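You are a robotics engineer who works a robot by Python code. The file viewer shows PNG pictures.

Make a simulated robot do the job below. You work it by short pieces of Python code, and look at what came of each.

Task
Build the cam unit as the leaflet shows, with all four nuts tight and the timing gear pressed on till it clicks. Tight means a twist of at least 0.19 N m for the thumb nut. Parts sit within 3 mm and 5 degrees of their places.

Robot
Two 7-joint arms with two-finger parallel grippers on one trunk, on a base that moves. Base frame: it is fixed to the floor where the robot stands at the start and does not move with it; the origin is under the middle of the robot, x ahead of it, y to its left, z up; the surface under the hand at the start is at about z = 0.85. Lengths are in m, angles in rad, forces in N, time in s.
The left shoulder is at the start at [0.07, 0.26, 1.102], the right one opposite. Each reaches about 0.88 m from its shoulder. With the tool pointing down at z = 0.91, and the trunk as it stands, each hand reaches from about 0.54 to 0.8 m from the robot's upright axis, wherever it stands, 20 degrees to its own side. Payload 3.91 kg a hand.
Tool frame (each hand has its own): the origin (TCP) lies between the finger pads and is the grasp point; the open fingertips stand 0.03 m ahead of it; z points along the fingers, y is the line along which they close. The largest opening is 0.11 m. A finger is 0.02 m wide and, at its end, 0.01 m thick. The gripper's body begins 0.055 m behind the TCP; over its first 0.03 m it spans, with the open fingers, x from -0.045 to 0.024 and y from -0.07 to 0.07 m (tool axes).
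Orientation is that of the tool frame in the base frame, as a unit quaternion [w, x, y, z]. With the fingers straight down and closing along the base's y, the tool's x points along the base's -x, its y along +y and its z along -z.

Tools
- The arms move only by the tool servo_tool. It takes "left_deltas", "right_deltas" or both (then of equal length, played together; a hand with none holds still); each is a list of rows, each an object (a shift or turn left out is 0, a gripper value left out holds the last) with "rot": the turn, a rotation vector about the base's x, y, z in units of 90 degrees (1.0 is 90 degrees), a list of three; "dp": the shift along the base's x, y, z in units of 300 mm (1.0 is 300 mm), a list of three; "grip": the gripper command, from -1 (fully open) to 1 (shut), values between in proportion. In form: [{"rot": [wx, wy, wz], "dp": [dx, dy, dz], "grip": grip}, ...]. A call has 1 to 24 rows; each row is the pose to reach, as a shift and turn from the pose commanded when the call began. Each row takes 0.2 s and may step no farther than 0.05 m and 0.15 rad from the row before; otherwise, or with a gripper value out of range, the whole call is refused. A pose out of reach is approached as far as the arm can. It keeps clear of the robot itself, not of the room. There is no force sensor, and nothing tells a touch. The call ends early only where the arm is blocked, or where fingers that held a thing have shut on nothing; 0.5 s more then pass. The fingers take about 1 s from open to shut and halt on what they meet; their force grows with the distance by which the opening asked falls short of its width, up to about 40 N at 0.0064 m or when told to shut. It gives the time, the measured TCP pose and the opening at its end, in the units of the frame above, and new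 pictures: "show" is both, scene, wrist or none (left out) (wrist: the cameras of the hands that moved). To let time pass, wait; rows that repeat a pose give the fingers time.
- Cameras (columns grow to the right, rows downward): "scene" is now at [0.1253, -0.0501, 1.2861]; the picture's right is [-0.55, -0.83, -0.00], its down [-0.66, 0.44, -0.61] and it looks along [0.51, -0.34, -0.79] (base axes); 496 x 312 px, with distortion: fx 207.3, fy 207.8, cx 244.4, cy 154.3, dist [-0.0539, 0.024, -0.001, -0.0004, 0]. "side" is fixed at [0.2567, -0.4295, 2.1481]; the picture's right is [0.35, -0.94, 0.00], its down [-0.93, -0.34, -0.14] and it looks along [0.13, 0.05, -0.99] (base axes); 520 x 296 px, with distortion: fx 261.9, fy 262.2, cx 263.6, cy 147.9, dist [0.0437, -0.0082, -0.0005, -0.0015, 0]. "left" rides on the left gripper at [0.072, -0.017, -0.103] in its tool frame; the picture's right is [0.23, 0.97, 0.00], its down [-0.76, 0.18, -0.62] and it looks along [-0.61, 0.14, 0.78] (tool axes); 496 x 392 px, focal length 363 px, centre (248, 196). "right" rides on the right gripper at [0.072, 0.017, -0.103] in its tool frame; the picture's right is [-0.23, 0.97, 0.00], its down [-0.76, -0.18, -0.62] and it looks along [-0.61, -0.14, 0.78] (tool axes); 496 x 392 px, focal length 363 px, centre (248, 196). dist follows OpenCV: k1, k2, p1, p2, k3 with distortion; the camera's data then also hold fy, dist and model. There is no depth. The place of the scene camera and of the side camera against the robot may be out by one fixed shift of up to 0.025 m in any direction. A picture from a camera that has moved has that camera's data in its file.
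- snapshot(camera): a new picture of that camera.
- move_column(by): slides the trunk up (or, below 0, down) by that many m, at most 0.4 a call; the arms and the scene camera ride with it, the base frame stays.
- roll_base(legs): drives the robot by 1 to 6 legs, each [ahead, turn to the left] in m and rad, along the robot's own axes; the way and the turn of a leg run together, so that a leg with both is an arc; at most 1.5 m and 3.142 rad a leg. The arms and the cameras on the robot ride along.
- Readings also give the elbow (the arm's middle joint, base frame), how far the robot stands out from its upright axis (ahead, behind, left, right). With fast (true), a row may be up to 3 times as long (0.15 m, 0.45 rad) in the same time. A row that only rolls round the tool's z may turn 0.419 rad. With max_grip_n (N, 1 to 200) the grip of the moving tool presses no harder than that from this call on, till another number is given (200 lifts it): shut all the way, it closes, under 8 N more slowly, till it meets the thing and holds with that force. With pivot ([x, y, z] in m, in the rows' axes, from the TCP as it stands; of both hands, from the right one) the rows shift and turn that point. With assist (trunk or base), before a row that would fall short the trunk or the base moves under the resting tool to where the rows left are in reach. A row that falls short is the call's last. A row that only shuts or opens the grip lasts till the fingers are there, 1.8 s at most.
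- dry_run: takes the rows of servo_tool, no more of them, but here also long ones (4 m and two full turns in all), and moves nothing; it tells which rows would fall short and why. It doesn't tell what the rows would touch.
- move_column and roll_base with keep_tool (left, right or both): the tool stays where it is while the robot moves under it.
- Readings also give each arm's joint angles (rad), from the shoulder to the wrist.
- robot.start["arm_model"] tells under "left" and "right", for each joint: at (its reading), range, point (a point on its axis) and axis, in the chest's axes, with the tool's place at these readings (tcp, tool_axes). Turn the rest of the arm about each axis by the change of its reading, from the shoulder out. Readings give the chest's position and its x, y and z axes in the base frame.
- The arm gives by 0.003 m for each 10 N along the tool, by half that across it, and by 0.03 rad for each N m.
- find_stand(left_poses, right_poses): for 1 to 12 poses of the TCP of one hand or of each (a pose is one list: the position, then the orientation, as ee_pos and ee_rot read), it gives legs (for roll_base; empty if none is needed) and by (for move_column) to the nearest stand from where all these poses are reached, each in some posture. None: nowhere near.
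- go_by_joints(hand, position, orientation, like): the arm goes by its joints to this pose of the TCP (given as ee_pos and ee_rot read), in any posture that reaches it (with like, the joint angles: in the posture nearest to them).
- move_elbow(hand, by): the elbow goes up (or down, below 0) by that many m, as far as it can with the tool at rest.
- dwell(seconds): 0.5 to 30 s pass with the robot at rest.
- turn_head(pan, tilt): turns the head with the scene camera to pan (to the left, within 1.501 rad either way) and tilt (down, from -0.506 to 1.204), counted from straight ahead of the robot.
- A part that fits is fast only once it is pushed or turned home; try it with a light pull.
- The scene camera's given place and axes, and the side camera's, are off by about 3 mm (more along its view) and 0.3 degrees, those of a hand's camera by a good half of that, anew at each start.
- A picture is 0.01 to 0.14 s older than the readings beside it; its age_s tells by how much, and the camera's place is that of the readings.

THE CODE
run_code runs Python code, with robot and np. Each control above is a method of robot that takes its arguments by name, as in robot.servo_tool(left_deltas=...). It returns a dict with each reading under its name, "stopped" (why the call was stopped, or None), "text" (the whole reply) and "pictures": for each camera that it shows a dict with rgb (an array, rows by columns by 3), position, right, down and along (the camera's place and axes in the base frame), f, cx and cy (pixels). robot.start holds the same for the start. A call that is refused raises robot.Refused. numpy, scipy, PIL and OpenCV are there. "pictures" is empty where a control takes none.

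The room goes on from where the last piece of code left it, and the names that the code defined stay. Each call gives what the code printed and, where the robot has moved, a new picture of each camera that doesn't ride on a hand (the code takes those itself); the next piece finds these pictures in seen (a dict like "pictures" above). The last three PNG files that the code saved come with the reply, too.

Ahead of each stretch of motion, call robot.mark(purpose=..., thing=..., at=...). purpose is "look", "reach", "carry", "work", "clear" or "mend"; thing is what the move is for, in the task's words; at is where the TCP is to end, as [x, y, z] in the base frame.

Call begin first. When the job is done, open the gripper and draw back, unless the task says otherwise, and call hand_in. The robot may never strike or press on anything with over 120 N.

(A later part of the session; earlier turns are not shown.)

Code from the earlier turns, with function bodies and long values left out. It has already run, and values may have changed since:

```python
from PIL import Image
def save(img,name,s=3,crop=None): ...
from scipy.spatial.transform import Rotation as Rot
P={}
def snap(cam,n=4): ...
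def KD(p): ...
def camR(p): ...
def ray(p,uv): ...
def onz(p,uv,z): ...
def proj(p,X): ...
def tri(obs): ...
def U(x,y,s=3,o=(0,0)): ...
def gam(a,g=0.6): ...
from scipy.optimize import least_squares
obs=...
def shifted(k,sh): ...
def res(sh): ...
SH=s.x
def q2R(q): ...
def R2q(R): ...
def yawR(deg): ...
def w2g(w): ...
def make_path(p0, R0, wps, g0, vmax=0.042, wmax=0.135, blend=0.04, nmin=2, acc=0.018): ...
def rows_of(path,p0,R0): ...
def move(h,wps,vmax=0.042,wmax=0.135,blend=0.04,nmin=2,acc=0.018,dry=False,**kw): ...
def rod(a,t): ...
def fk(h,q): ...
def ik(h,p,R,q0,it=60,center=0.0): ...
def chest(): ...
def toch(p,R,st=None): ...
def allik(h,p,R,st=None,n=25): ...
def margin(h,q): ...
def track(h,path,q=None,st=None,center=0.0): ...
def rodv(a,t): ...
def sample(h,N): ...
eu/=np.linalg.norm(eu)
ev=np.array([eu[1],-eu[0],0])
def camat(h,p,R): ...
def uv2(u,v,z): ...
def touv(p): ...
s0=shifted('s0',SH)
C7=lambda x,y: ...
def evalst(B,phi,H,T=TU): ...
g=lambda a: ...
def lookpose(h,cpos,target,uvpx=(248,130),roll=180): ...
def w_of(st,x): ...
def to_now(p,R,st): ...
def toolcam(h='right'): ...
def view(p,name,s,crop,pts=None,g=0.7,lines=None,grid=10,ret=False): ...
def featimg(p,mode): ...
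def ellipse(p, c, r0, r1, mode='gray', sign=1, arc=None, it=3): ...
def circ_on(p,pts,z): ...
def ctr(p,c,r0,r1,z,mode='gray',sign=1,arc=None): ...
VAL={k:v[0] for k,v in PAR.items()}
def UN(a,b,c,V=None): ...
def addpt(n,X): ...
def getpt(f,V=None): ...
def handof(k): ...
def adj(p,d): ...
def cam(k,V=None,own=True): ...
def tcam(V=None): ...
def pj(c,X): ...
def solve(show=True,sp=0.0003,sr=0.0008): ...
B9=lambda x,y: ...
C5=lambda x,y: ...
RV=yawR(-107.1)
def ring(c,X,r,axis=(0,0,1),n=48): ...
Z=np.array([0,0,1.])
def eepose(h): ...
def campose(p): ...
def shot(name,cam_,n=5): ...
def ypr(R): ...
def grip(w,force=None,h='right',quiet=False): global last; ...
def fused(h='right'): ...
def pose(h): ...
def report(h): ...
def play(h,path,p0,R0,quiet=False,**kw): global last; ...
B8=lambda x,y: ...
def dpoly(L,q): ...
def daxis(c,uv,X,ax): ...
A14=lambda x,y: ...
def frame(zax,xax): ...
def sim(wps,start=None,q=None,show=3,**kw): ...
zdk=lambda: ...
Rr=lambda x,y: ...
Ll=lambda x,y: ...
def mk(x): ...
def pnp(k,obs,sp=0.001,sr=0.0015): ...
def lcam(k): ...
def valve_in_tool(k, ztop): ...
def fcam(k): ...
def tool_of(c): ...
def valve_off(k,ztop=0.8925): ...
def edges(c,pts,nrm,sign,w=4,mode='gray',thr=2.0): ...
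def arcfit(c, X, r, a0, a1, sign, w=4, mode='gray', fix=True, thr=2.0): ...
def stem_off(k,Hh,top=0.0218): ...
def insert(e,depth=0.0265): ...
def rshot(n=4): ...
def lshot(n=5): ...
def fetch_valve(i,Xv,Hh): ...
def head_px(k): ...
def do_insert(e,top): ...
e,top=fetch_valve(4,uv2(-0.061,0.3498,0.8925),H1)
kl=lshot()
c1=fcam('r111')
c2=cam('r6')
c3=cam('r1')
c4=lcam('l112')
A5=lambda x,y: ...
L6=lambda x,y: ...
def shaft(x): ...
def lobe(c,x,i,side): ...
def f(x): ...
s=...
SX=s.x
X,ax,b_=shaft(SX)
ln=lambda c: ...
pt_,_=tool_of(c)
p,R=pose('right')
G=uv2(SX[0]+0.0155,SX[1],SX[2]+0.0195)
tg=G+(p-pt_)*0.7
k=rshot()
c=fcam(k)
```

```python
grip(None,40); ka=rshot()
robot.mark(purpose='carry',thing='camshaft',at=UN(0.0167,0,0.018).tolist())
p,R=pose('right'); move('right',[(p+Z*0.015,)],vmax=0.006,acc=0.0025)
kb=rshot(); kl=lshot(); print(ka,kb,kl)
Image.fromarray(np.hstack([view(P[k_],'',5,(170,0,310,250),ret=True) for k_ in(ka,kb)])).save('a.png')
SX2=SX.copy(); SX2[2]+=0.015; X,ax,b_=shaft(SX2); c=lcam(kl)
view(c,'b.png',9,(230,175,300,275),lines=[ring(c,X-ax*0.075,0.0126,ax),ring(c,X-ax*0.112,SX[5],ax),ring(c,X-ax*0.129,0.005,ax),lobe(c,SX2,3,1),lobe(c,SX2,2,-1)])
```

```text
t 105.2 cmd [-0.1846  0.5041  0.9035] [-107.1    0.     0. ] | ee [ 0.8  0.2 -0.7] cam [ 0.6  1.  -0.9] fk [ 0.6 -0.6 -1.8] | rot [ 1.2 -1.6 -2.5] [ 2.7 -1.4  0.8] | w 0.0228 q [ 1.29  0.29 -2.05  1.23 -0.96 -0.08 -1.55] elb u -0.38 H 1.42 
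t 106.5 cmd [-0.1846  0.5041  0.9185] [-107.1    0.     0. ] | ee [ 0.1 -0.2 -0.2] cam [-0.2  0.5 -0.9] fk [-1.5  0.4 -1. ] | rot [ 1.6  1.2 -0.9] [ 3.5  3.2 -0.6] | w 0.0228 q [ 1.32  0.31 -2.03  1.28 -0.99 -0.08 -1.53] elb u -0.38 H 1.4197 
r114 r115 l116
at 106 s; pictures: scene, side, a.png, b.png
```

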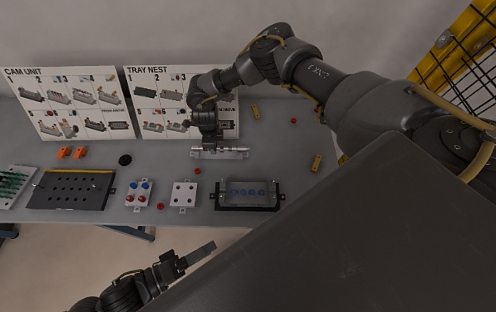

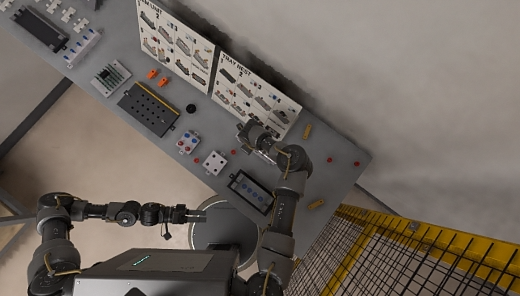

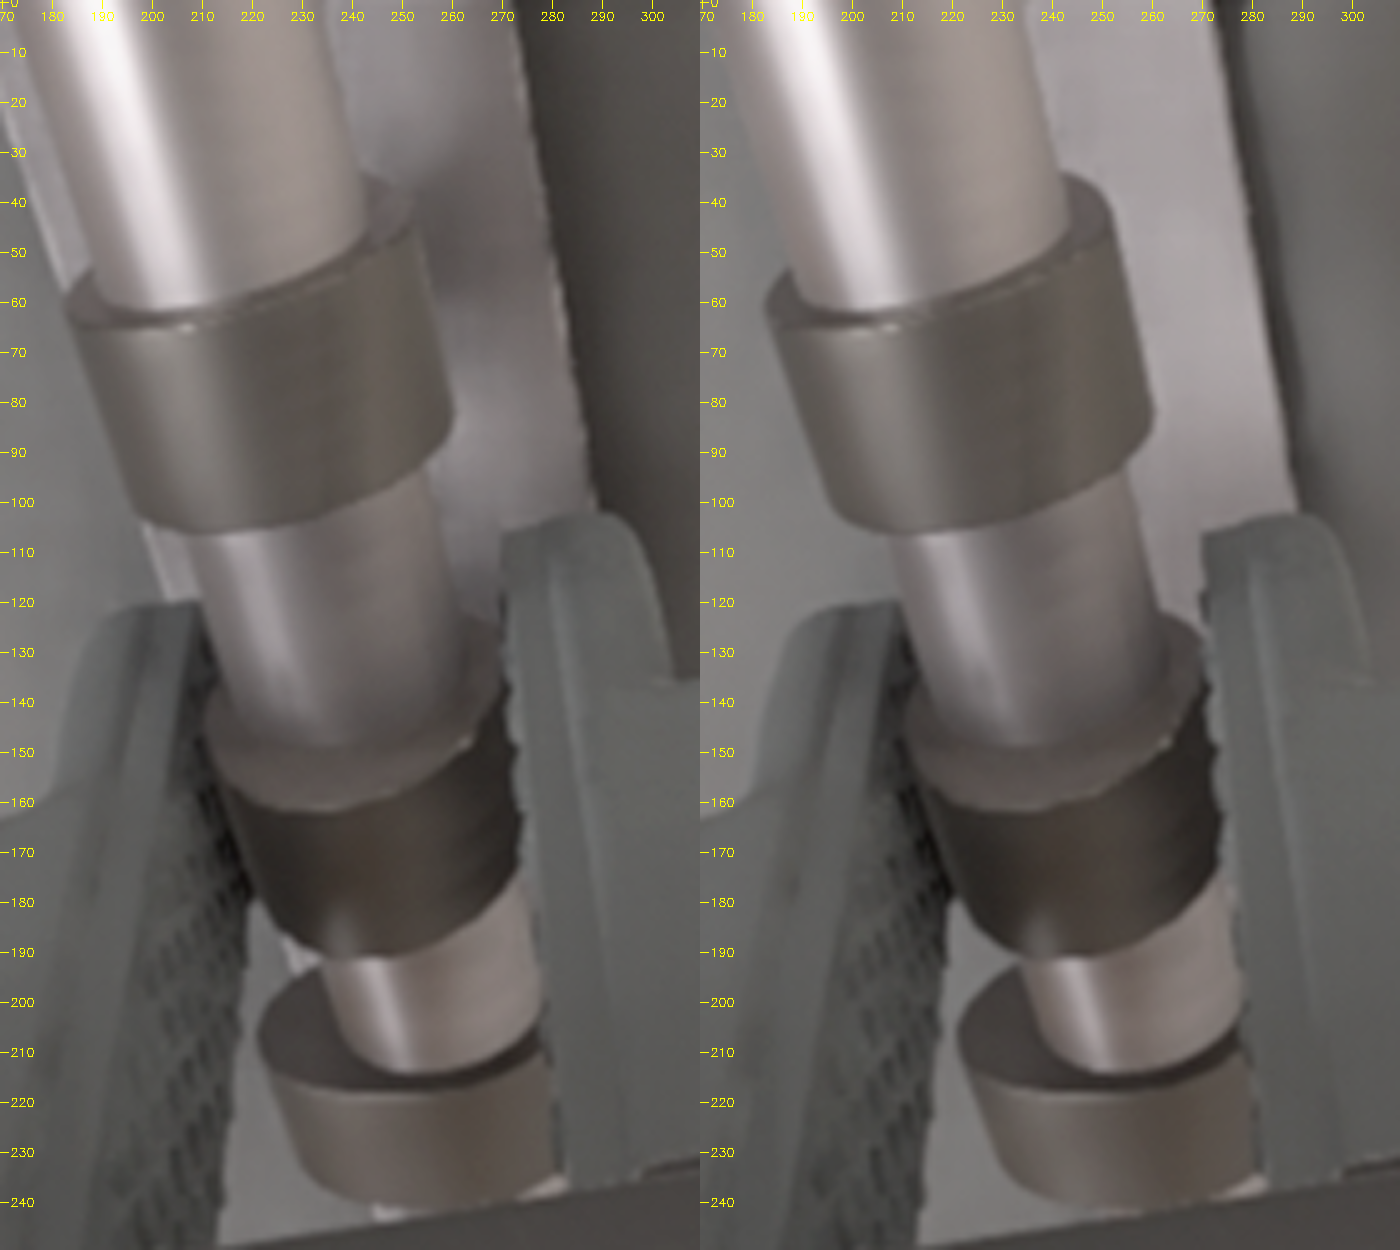

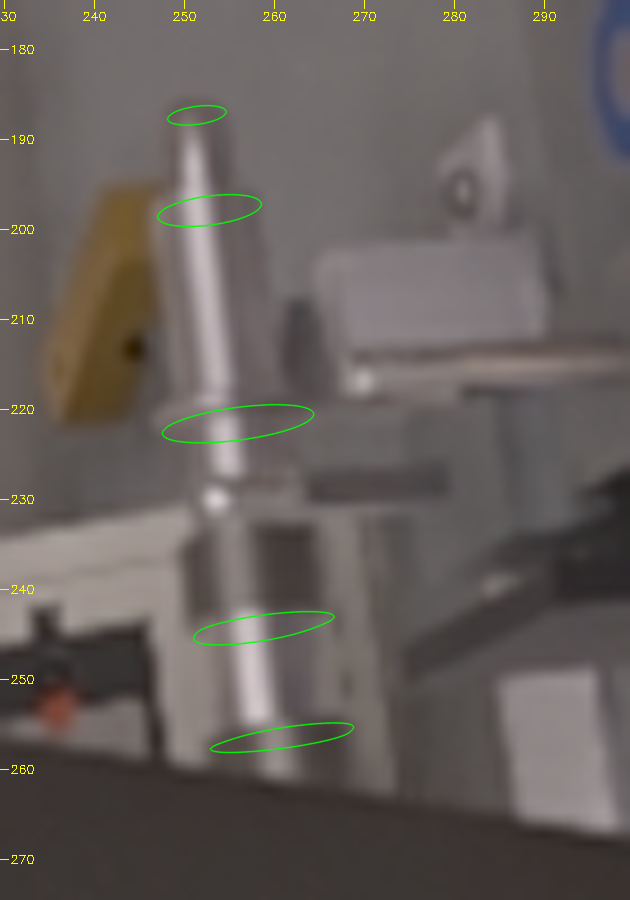

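```python
def lobe2(c,X,ax,b_,up_,i,side,roll=0):
    rs_,rb,h_,lw,kk=SX[5:10]; t0=[np.pi,0,-np.pi/2,np.pi/2][i]+roll; t=np.linspace(0,2*np.pi,73)
    r=0.0115+h_*np.maximum(0,np.cos(t-t0))**kk; C=X+ax*((1.5-i)*0.032+side*lw/2)
    return [pj(c,C+r_*(np.cos(t_)*up_+np.sin(t_)*b_)) for r_,t_ in zip(r,t)]
tc=tcam(); Q=lambda x,y:np.array(U(x-700,y,5,(170,0)))
def f(x):
    M=Rot.from_rotvec([0,x[3],x[4]]).as_matrix(); X=x[:3]; out=[]
    for (i,sd_),qs in {(0,1):[(766,305),(790,326),(870,326),(960,308),(1050,270),(1112,212),(1080,178)],(0,-1):[(835,510),(900,535),(1000,521),(1100,478),(1153,420)],(1,1):[(910,760),(960,803),(1030,811),(1110,787),(1180,730)],(1,-1):[(975,920),(1050,959),(1130,943),(1200,887)],(2,1):[(958,1040),(1000,1082),(1080,1092),(1180,1078),(1240,1047)],(2,-1):[(1010,1180),(1100,1213),(1200,1200)]}.items():
        L=lobe2(tc,X,M[:,0],M[:,1],-M[:,2],i,sd_,x[5]); out+=[dpoly(L,Q(*q)) for q in qs]
    return out+[(x[2]-0.018)/0.001,x[3]/0.005]
s=least_squares(f,[-0.0167,0,0.018,0,0,0],x_scale=[1,1,1,20,20,100]); print(s.x*1e3,np.round(s.fun,1)); SHT=s.x
p,R=pose('right'); RU=yawR(-107.1+np.degrees(VAL['yaw'])); print(touv(RU.apply([1,0,0])),touv(UN(1,0,0)-UN(0,0,0)))
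hov=UN(0,-0.0008,0.022)-RU.apply(SHT[:3])
wp=[(p+Z*0.03,),(uv2(-0.25,0.42,0.997),),(np.r_[hov[:2],0.997],RU),(hov,RU)]
sim(wp); move('right',wp,blend=0.015,vmax=0.028,acc=0.006)
k=rshot(6); kl=lshot(); print(k,kl)
def shaft_lines(c,X,R_):
    ax,b_,dn=R_.as_matrix().T
    return [lobe2(c,X,ax,b_,-dn,i,sd_) for i in range(4) for sd_ in(-1,1)]+[ring(c,X+ax*d_*0.0751,0.0126,ax) for d_ in(-1,1)]+[ring(c,X+ax*0.104,SX[5],ax),ring(c,X-ax*0.112,SX[5],ax)]
def unit_lines(c):
    return [[pj(c,getpt(a_)),pj(c,getpt(b_))] for a_,b_ in [('0.07,-bw,zd','-sx+pw,-bw,zd'),('0.07,bw,zd','-sx+pw,bw,zd')]]
c=fcam(k); pt_,Rt_=tool_of(c); Xs=pt_+Rt_.apply(SHT[:3]); Rs_=Rt_*Rot.from_rotvec([0,SHT[3],SHT[4]]); print(touv(Xs-UN(0,0,0))*1e3,touv(Rs_.apply([1,0,0])))
view(c,'a.png',3,(0,0,496,300),lines=unit_lines(c),grid=20); c=lcam(kl); view(c,'b.png',5,(215,0,325,275),lines=shaft_lines(c,Xs,Rs_))
```

```text
[-17.0274  -0.4703  17.9717   2.7503   5.3324 -37.5919] [ 0.   0.   0.3  0.1  0.5  0.2  0.3  0.1  0.6  0.3  0.2  0.1  0.6  0.3  0.9  0.9  0.9  0.8  0.2  0.1  0.8  0.2  0.7  0.9  1.1  0.3  0.3  1.   0.1 -0.   0.6]
[1.     0.0026 0.    ] [1.     0.0025 0.    ]
n 9 maxerr 0.0 min margins [1.55 0.72 0.51 0.28 0.23 1.46 1.5 ] elbow u min -0.436 end q [ 1.29  0.43 -2.05  2.16 -1.19 -0.54 -0.84] end elbow [-0.43  0.51  1.31] J5 [-0.28  0.35  1.22] J6 [-0.3   0.32  1.15]
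t 109.9 cmd [-0.3032  0.3245  0.961 ] [-107.2    0.     0. ] | ee [ 0.  -0.1 -0.4] cam [-0.5  0.8 -0.3] fk [ 0.9  1.  -0.3] | rot [-0.   0.   1.6] [0.  1.3 2.5] | w 0.0228 q [ 1.3   0.43 -2.07  2.16 -1.18 -0.54 -0.84] elb u -0.42 H 1.4188 
r117 l118
[-0.1912 -0.4261 21.6245] [1.     0.0058 0.0036]
at 110 s; pictures: scene, side, a.png, b.png
```

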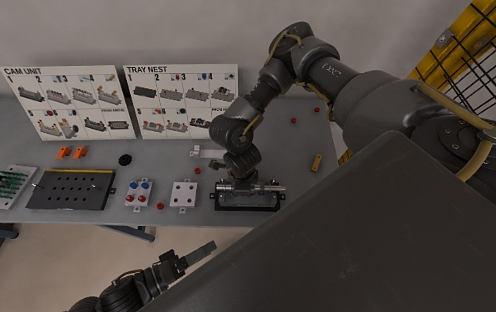

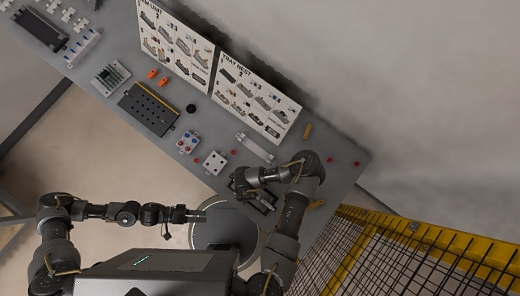

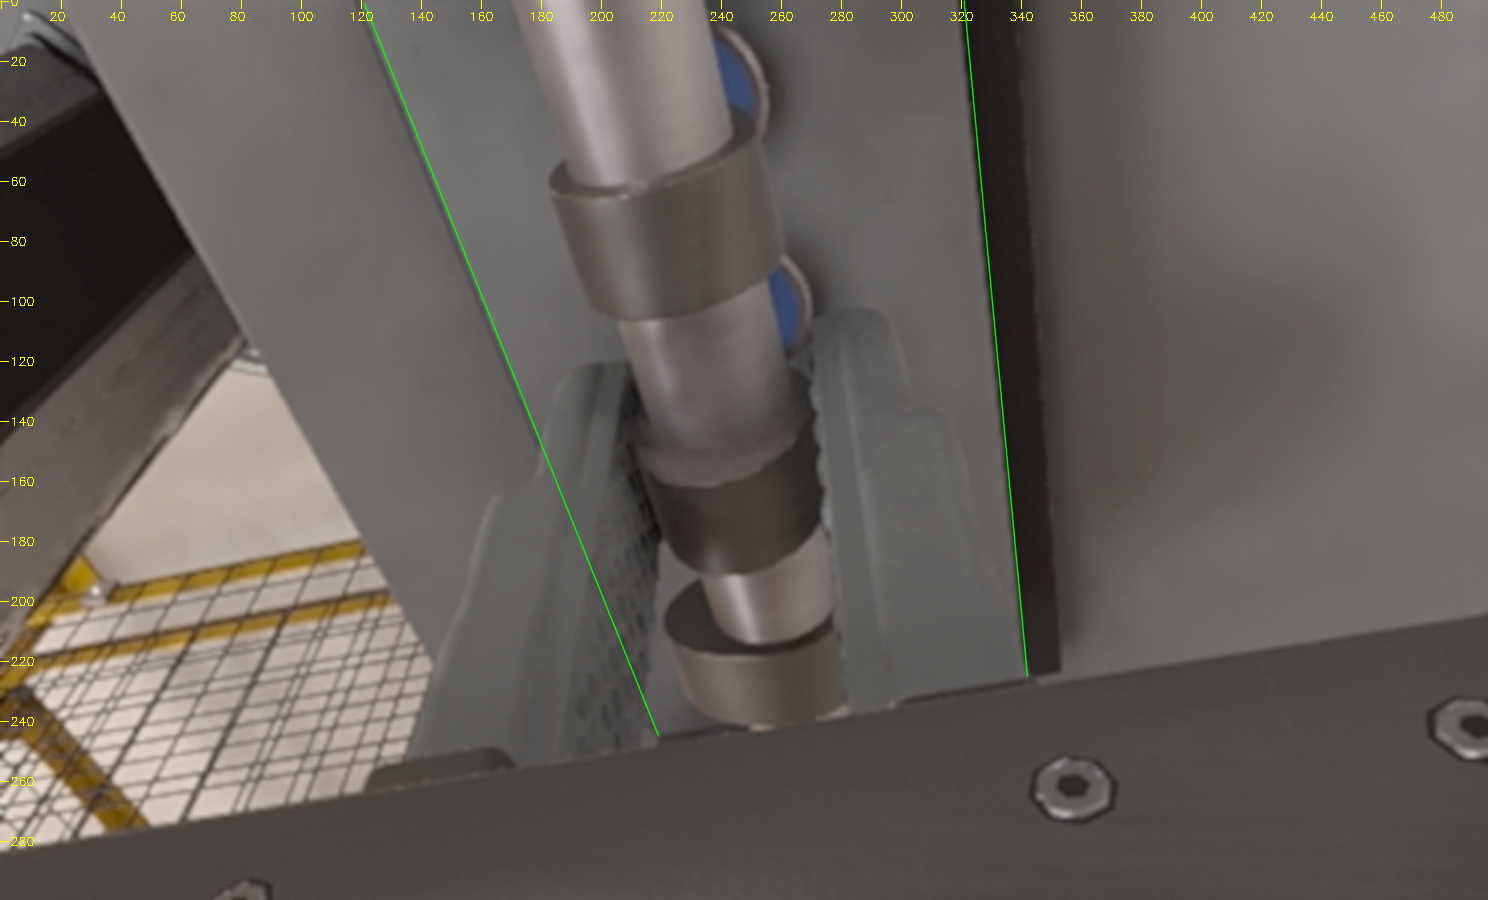

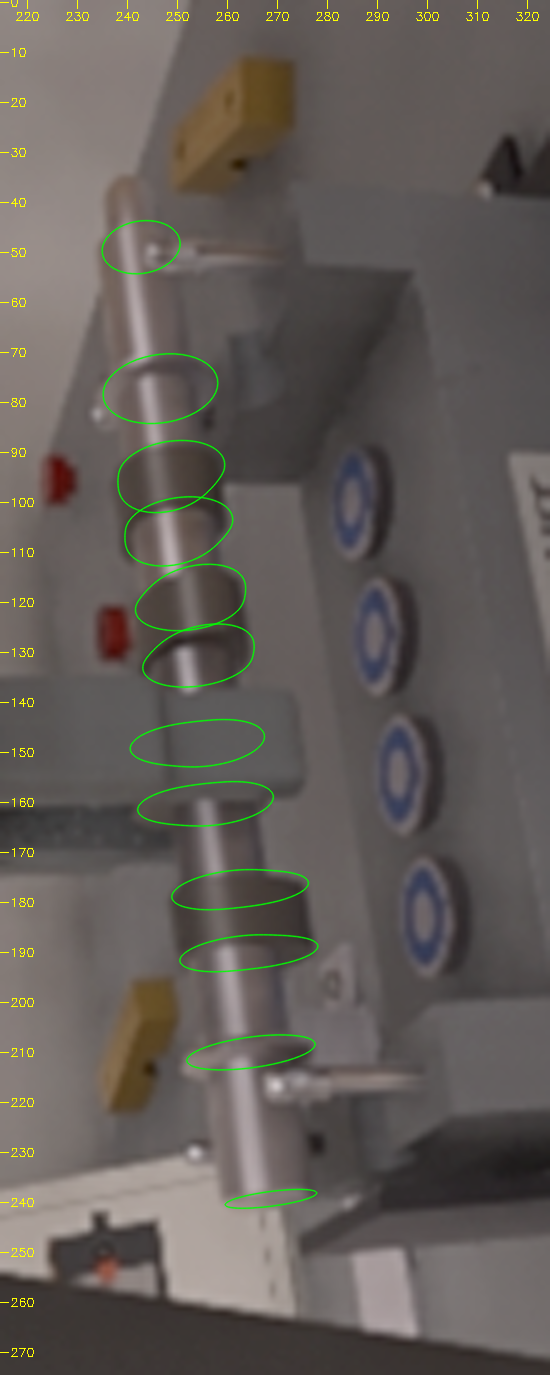

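```python
p,R=pose('right'); move('right',[(p+uv2(0,0,-0.0218),)],vmax=0.005,acc=0.002)
k=rshot(); kl=lshot(); print(k,kl)
c=fcam(k); pt_,Rt_=tool_of(c); Xs=pt_+Rt_.apply(SHT[:3]); print(touv(Xs-UN(0,0,0))*1e3)
view(c,'a.png',3,(0,0,496,300),lines=unit_lines(c),grid=20); c=lcam(kl)
Image.fromarray(np.hstack([view(c,'',5,(235,0,325,275),lines=l_,ret=True) for l_ in (shaft_lines(c,UN(0,0,0),RU),None)])).save('b.png')
```

```text
t 111.8 cmd [-0.3032  0.3245  0.9392] [-107.2    0.     0. ] | ee [ 0.5 -1.7  0.8] cam [-0.3  1.   0.5] fk [1.8 0.7 0.3] | rot [ 0.8 -4.4 -0. ] [ 1.6 -5.4  0.8] | w 0.0228 q [ 1.25  0.43 -2.07  2.1  -1.15 -0.56 -0.91] elb u -0.43 H 1.4189 
r119 l120
[-0.0116 -1.1734  0.9304]
at 112 s; pictures: scene, side, a.png, b.png
```

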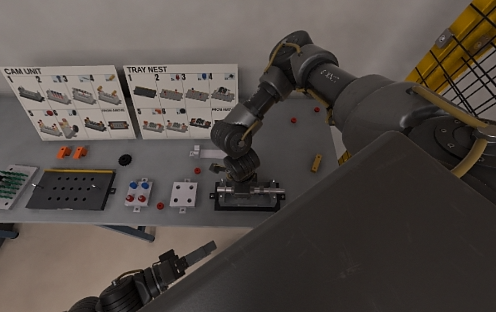

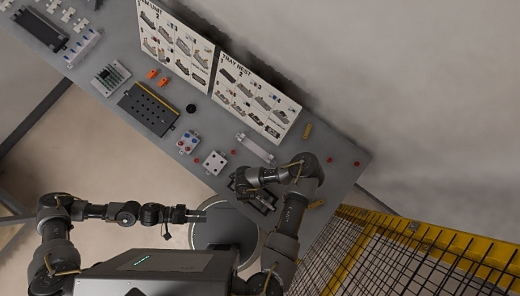

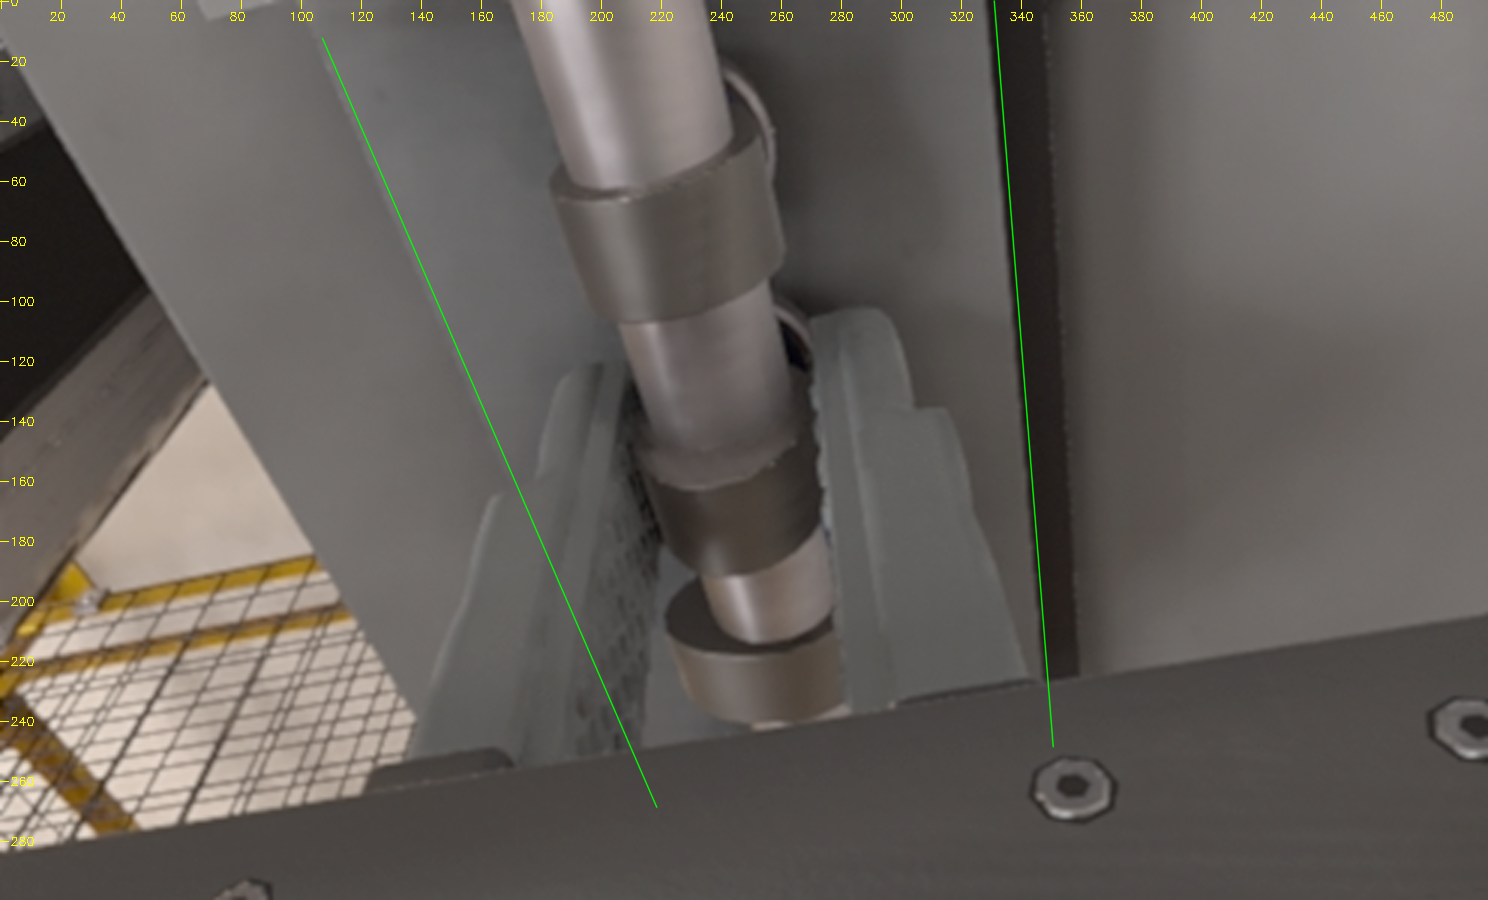

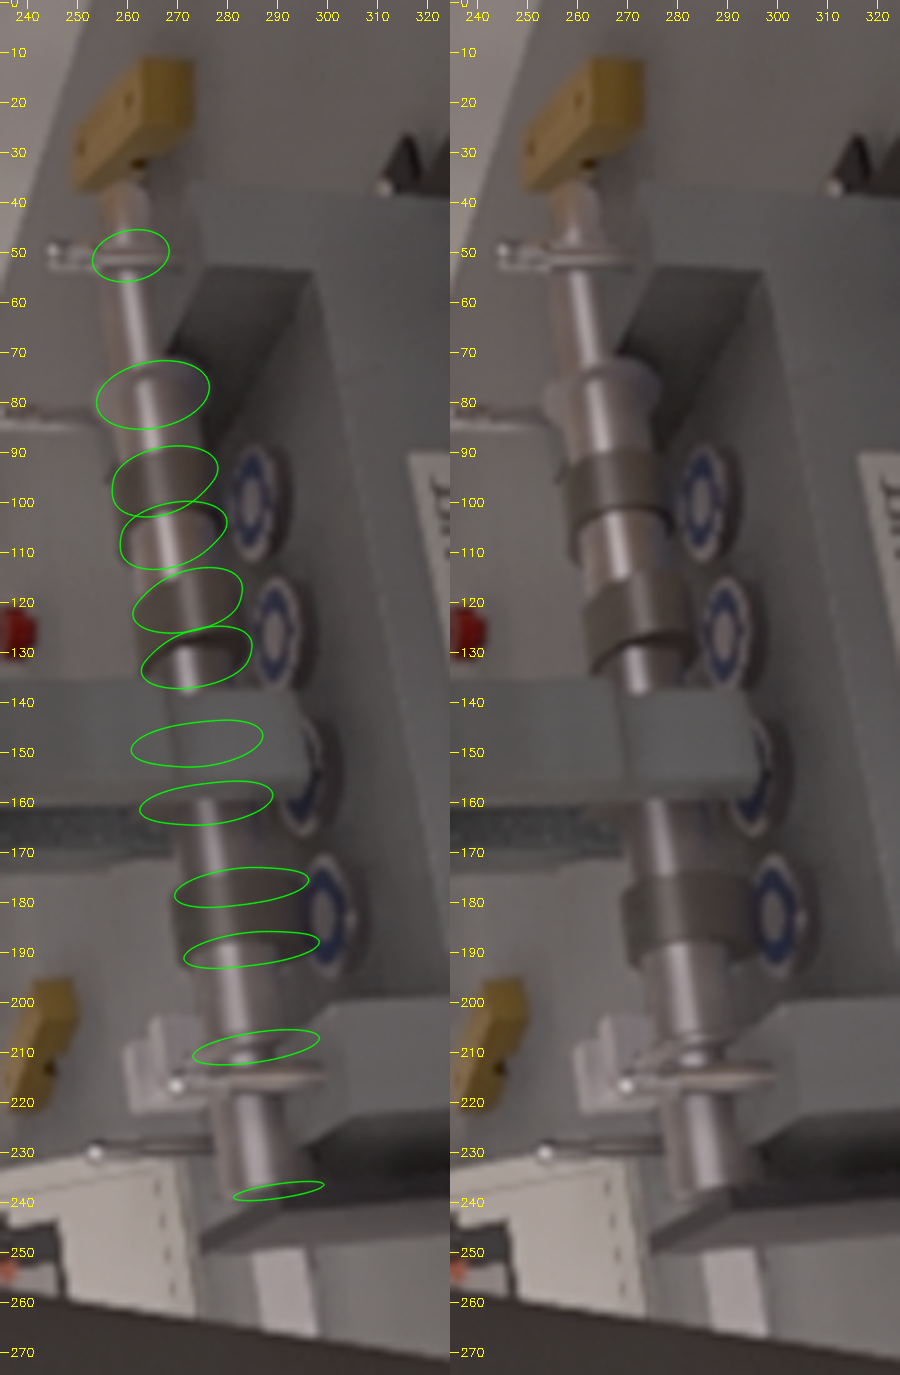

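```python
p,R=pose('right'); move('right',[(p+uv2(-0.0013,0,-0.001),)],nmin=2)
k=rshot(); kl=lshot(); print(k,kl)
Image.fromarray(np.hstack([view(lcam(k_),'',10,(262,160,312,255),lines=l_ and shaft_lines(c,UN(0,0,0),RU),ret=True) for k_,l_ in (('l120',None),(kl,None),(kl,1))])).save('b.png')
```

```text
t 112.6 cmd [-0.3045  0.3245  0.9382] [-107.2    0.     0. ] | ee [-0.6 -1.3  0.9] cam [-0.6 -0.1  1.9] fk [1.8 0.5 0.7] | rot [-0.8 -5.6 -0. ] [-0.2 -6.4  2.8] | w 0.0228 q [ 1.25  0.43 -2.07  2.1  -1.15 -0.56 -0.91] elb u -0.43 H 1.4189 
r121 l122
at 113 s; pictures: scene, side, b.png
```

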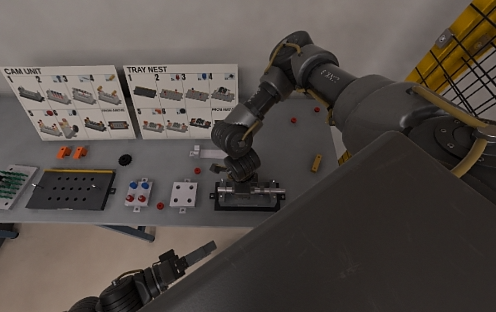

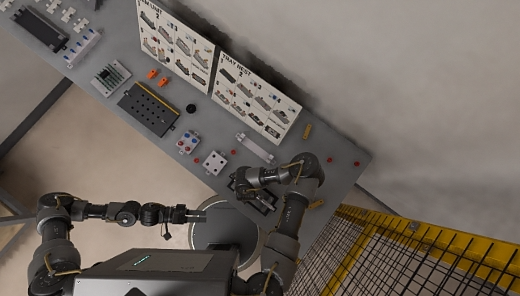

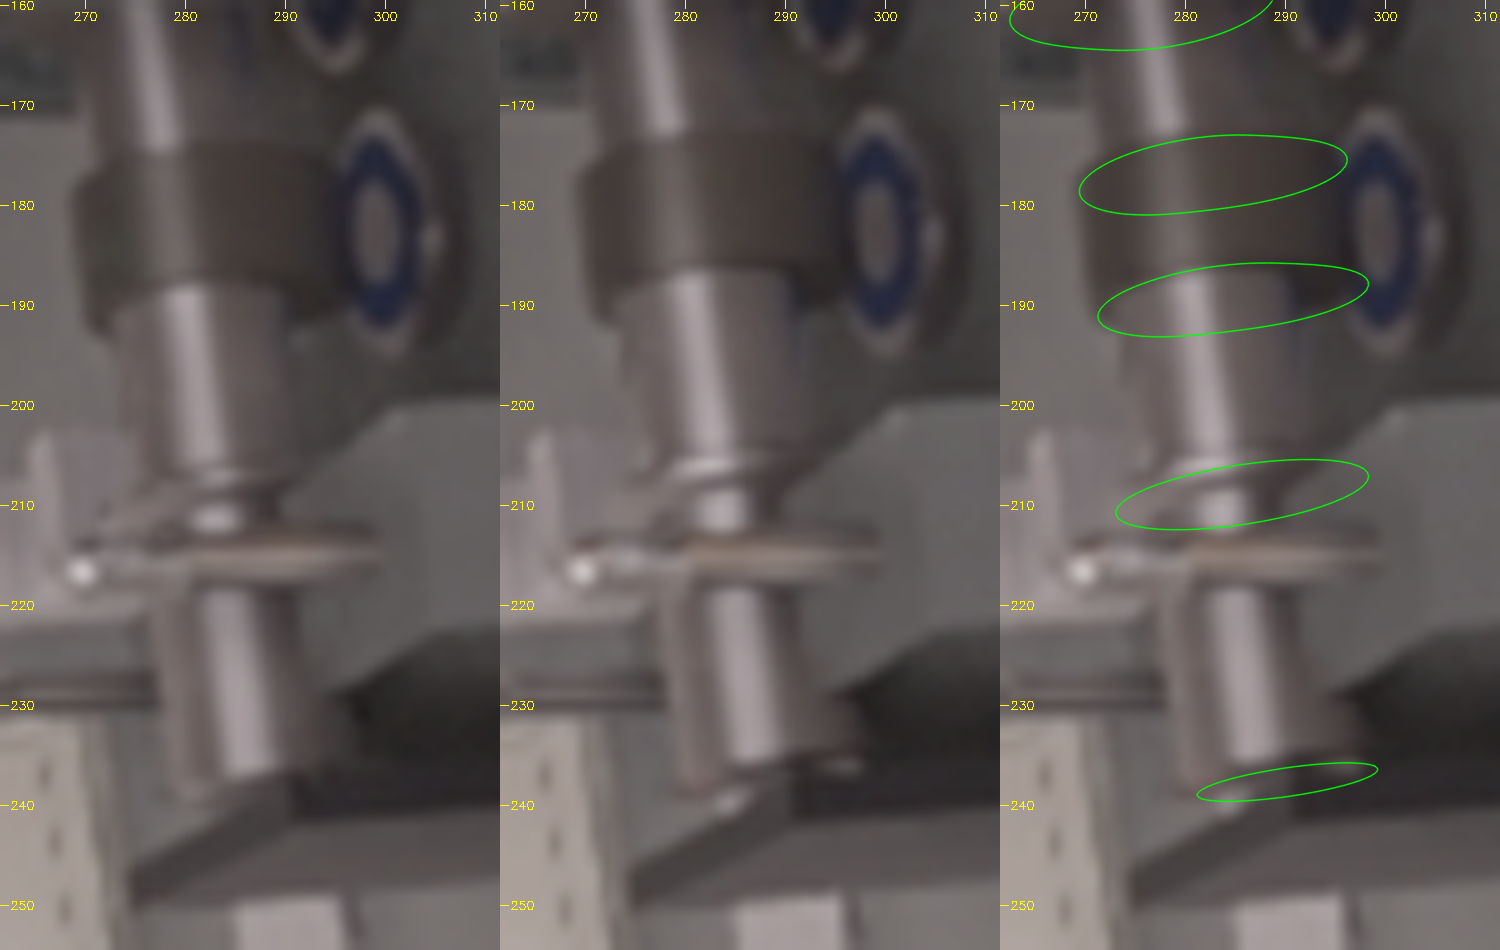

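```python
c0=cam('r0'); ZC=0.850+0.016
for nm,q,z in [('cap1 near',(486,298),ZC),('cap1 far',(502,362),ZC),('nutA',(238,255),0.8645),('nutB',(84,327),0.8645),('leaf BR',(635,127),0.852),('leaf back',(594,376),0.85)]: print(nm,touv(onz(c0,U(*q,2),z)))
P['s4']=snap('scene',8); P['side3']=snap('side',8)
print('leaf TR',touv(tri([(shifted(k_,SH),uv) for k_,uv in obs['l2TR']])[0]), touv(tri([(shifted(k_,SH),uv) for k_,uv in obs['l2BR']])[0]))
cl=cam('l2')
for a_,b_ in ((C5(205,75),C7(1279,136)),(C5(157,124),C7(1243,50))): print('cap2',touv(tri([(cl,a_),(s0,b_)])[0]),touv(onz(cl,a_,ZC)))
print('cap1',touv(tri([(cl,C5(106,987)),(c0,U(486,298,2))])[0]),touv(tri([(cl,C5(84,1056)),(c0,U(502,362,2))])[0]))
view(c0,'a.png',10,(215,120,335,205)); view(P['s4'],'b.png',3,(0,0,496,312),grid=0); view(P['side3'],'c.png',5,(230,60,480,296))
```

```text
cap1 near [-0.3622  0.7009  0.866 ]
cap1 far [-0.3471  0.7543  0.866 ]
nutA [-0.5273  0.6808  0.8645]
nutB [-0.6445  0.7461  0.8645]
leaf BR [-0.2796  0.5833  0.852 ]
leaf back [-0.2744  0.7742  0.85  ]
leaf TR [-0.2729  0.7241  1.1212] [-0.2809  0.5817  0.8575]
cap2 [-0.5906  0.4409  0.8671] [-0.5906  0.4422  0.866 ]
cap2 [-0.6177  0.4933  0.8659] [-0.6159  0.4922  0.866 ]
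cap1 [-0.3629  0.6989  0.8688] [-0.3477  0.7521  0.8687]
at 113 s; pictures: a.png, b.png, c.png
```

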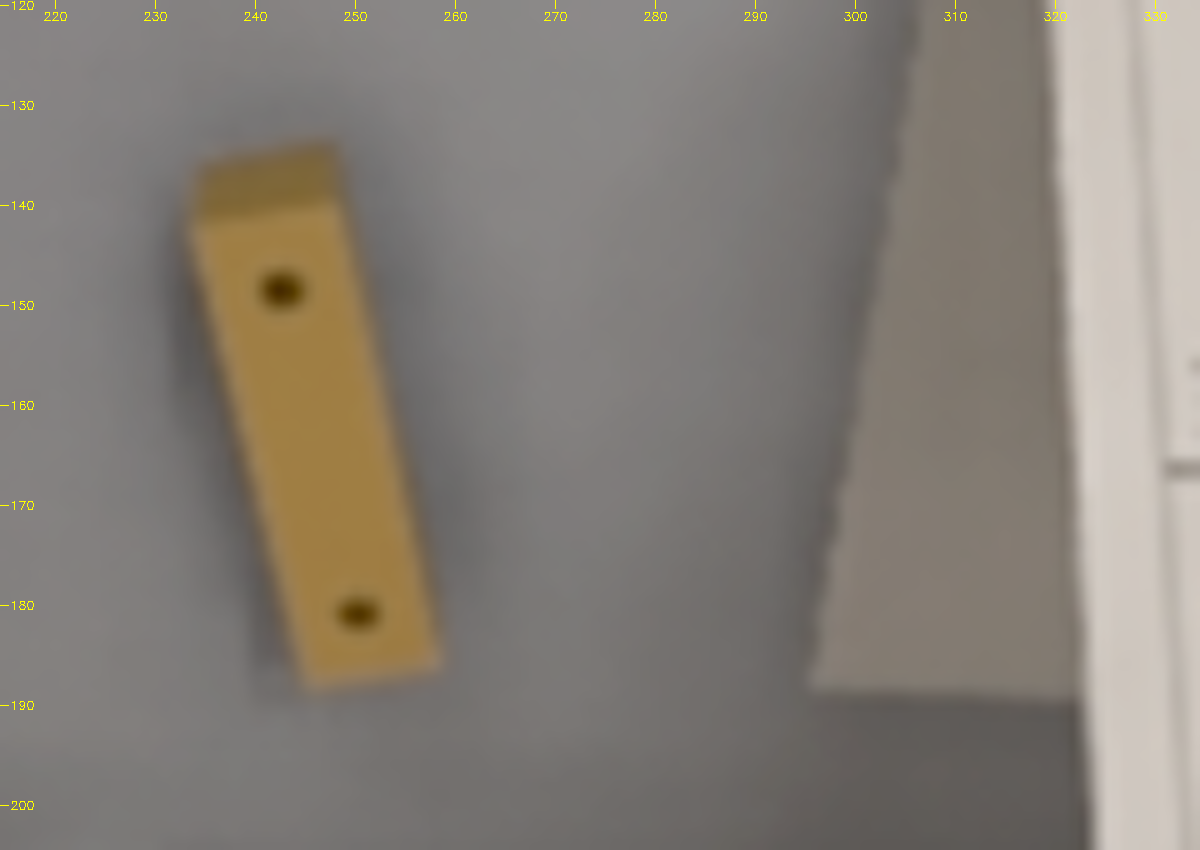

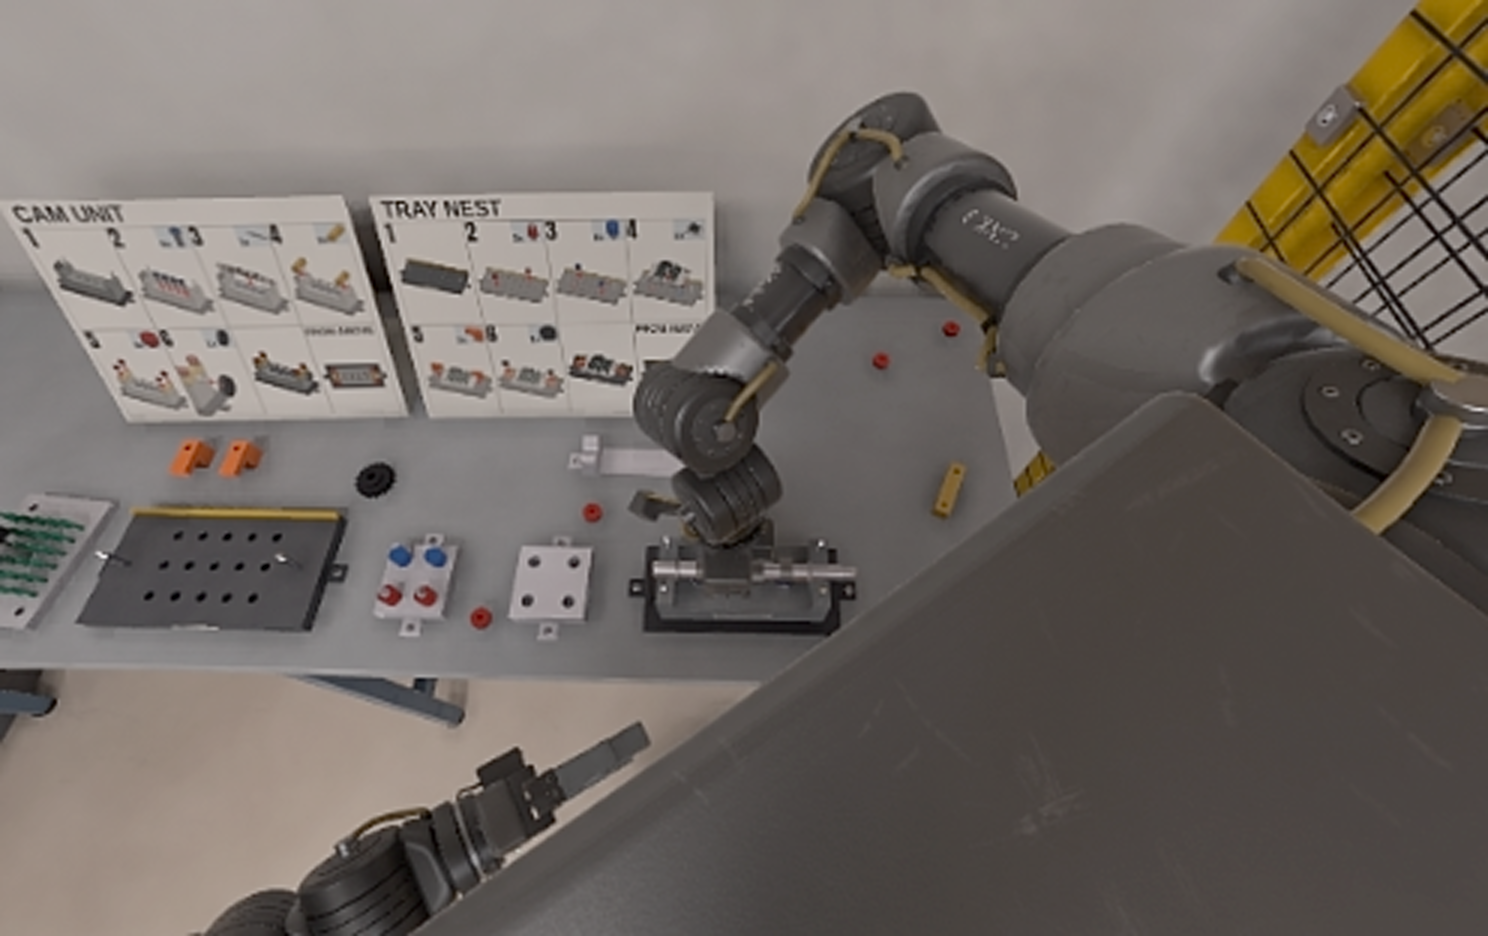

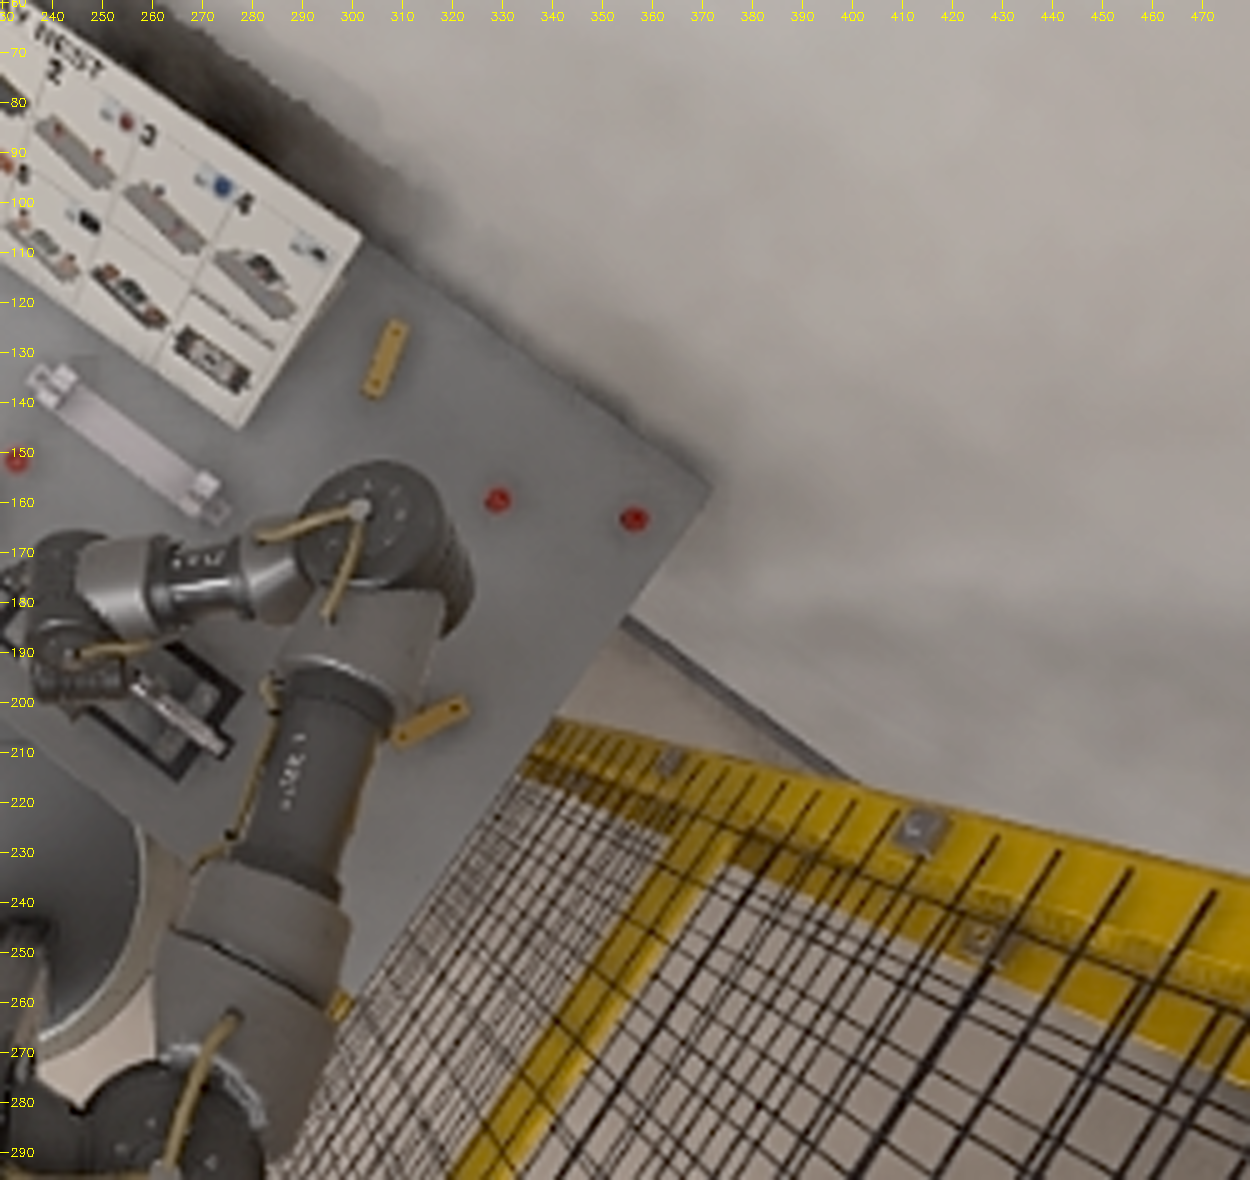

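```python
sd=shifted('side3',SH); s4=shifted('s4',SH); S5=lambda x,y:U(x,y,5,(230,60))
X_,e_=tri([(sd,S5(921,828)),(s4,U(1333,115))]); print('fence clamp',touv(X_),e_); X_,e_=tri([(sd,S5(985,940)),(s4,U(1438,135))]); print('clamp2',touv(X_),e_)
print('wall',touv(onz(sd,S5(620,625),0)))
CAP2=uv2(-0.6037,0.467,0.868); CAP1=uv2(-0.355,0.726,0.868)
Rc2=yawR(-107.1-27); p,R=pose('right')
PR=UN(-VAL['sx'],0,0.018); PL=UN(VAL['sx'],0,0.018)
q1=sim([(p+Z*0.06,R,0.06),(uv2(-0.42,0.42,1.0),R),(CAP2+Z*0.09,Rc2,0.1),(CAP2+Z*0.016,Rc2)])
q2=sim([(CAP2+Z*0.08,Rc2),(PR+Z*0.065,RU),(PR+Z*0.016,RU)],(CAP2+Z*0.016,Rc2),q1)
TL=Rot.from_euler('y',-15,degrees=True); Rc1=yawR(-271.1)*TL; RU2=yawR(-287.2)*TL; print(touv(Rc1.apply([0,0,1])))
q3=sim([(PR+Z*0.06,RU),(uv2(-0.42,0.5,1.0),yawR(-190)),(uv2(-0.39,0.70,0.95),Rc1),(CAP1+Z*0.016,Rc1)],(PR+Z*0.016,RU),q2)
q4=sim([(uv2(-0.39,0.70,0.95),Rc1),(uv2(-0.35,0.5,1.0),Rc1),(PL+Z*0.065,RU2),(PL+Z*0.016,RU2)],(CAP1+Z*0.016,Rc1),q3)
NA=uv2(-0.5273,0.6808,0.8645); NB=uv2(-0.6445,0.7461,0.8645)
q5=sim([(PL+Z*0.06,RU2),(uv2(-0.4,0.5,1.0),yawR(-190)),(NA+Z*0.06,yawR(-100)),(NA+Z*0.022,)],(PL+Z*0.016,RU2),q4)
q6=sim([(PL+Z*0.06,RU2),(uv2(-0.4,0.5,1.0),yawR(-190)),(NB+Z*0.06,yawR(-100)),(NB+Z*0.022,)],(PL+Z*0.016,RU2),q4)
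```

```text
fence clamp [-0.779   0.5594  1.3264] [0.0006, 0.0006]
clamp2 [-0.8408  0.5279  1.3286] [0.0008, 0.0008]
wall [-0.9217  0.824   0.    ]
n 14 maxerr 0.0 min margins [1.56 0.84 0.38 0.22 0.24 1.45 1.32] elbow u min -0.766 end q [ 1.11  1.29 -2.18  1.81 -0.54 -0.33 -1.68] end elbow [-0.74  0.45  1.35] J5 [-0.62  0.49  1.15] J6 [-0.6   0.47  1.07]
n 11 maxerr 0.0 min margins [1.62 1.09 0.39 0.06 0.27 1.28 1.33] elbow u min -0.762 end q [ 1.22  0.71 -2.14  2.33 -1.12 -0.73 -1.  ] end elbow [-0.53  0.52  1.3 ] J5 [-0.38  0.37  1.2 ] J6 [-0.41  0.32  1.15]
[ 0.2488 -0.0713 -0.9659]
n 27 maxerr 0.0001 min margins [1.51 0.8  0.12 0.06 0.26 1.07 2.02] elbow u min -0.625 end q [ 1.09  0.4  -2.44  0.19 -0.34  0.94  0.98] end elbow [-0.44  0.48  1.23] J5 [-0.4   0.68  1.12] J6 [-0.4   0.74  1.07]
n 16 maxerr 0.235 min margins [1.77 0.26 0.34 0.   0.   1.15 2.33] elbow u min -0.461 end q [ 1.12 -0.12 -1.09  0.03 -1.46 -0.36  0.67] end elbow [-0.25  0.4   1.27] J5 [-0.13  0.56  1.16] J6 [-0.11  0.52  1.1 ]
n 29 maxerr 0.2432 min margins [1.74 0.28 0.76 0.   0.   1.55 0.  ] elbow u min -0.484 end q [ 1.02  0.53 -1.75  0.03 -1.09  0.42 -3.  ] end elbow [-0.48  0.49  1.23] J5 [-0.5   0.7   1.14] J6 [-0.53  0.71  1.07]
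n 29 maxerr 0.2432 min margins [1.74 0.28 0.   0.   0.   1.01 0.  ] elbow u min -0.572 end q [ 0.92  0.71 -2.57  0.08 -0.19  0.99 -2.12] end elbow [-0.57  0.47  1.22] J5 [-0.62  0.68  1.12] J6 [-0.64  0.74  1.08]
at 113 s; pictures: none, as the robot has not moved
```

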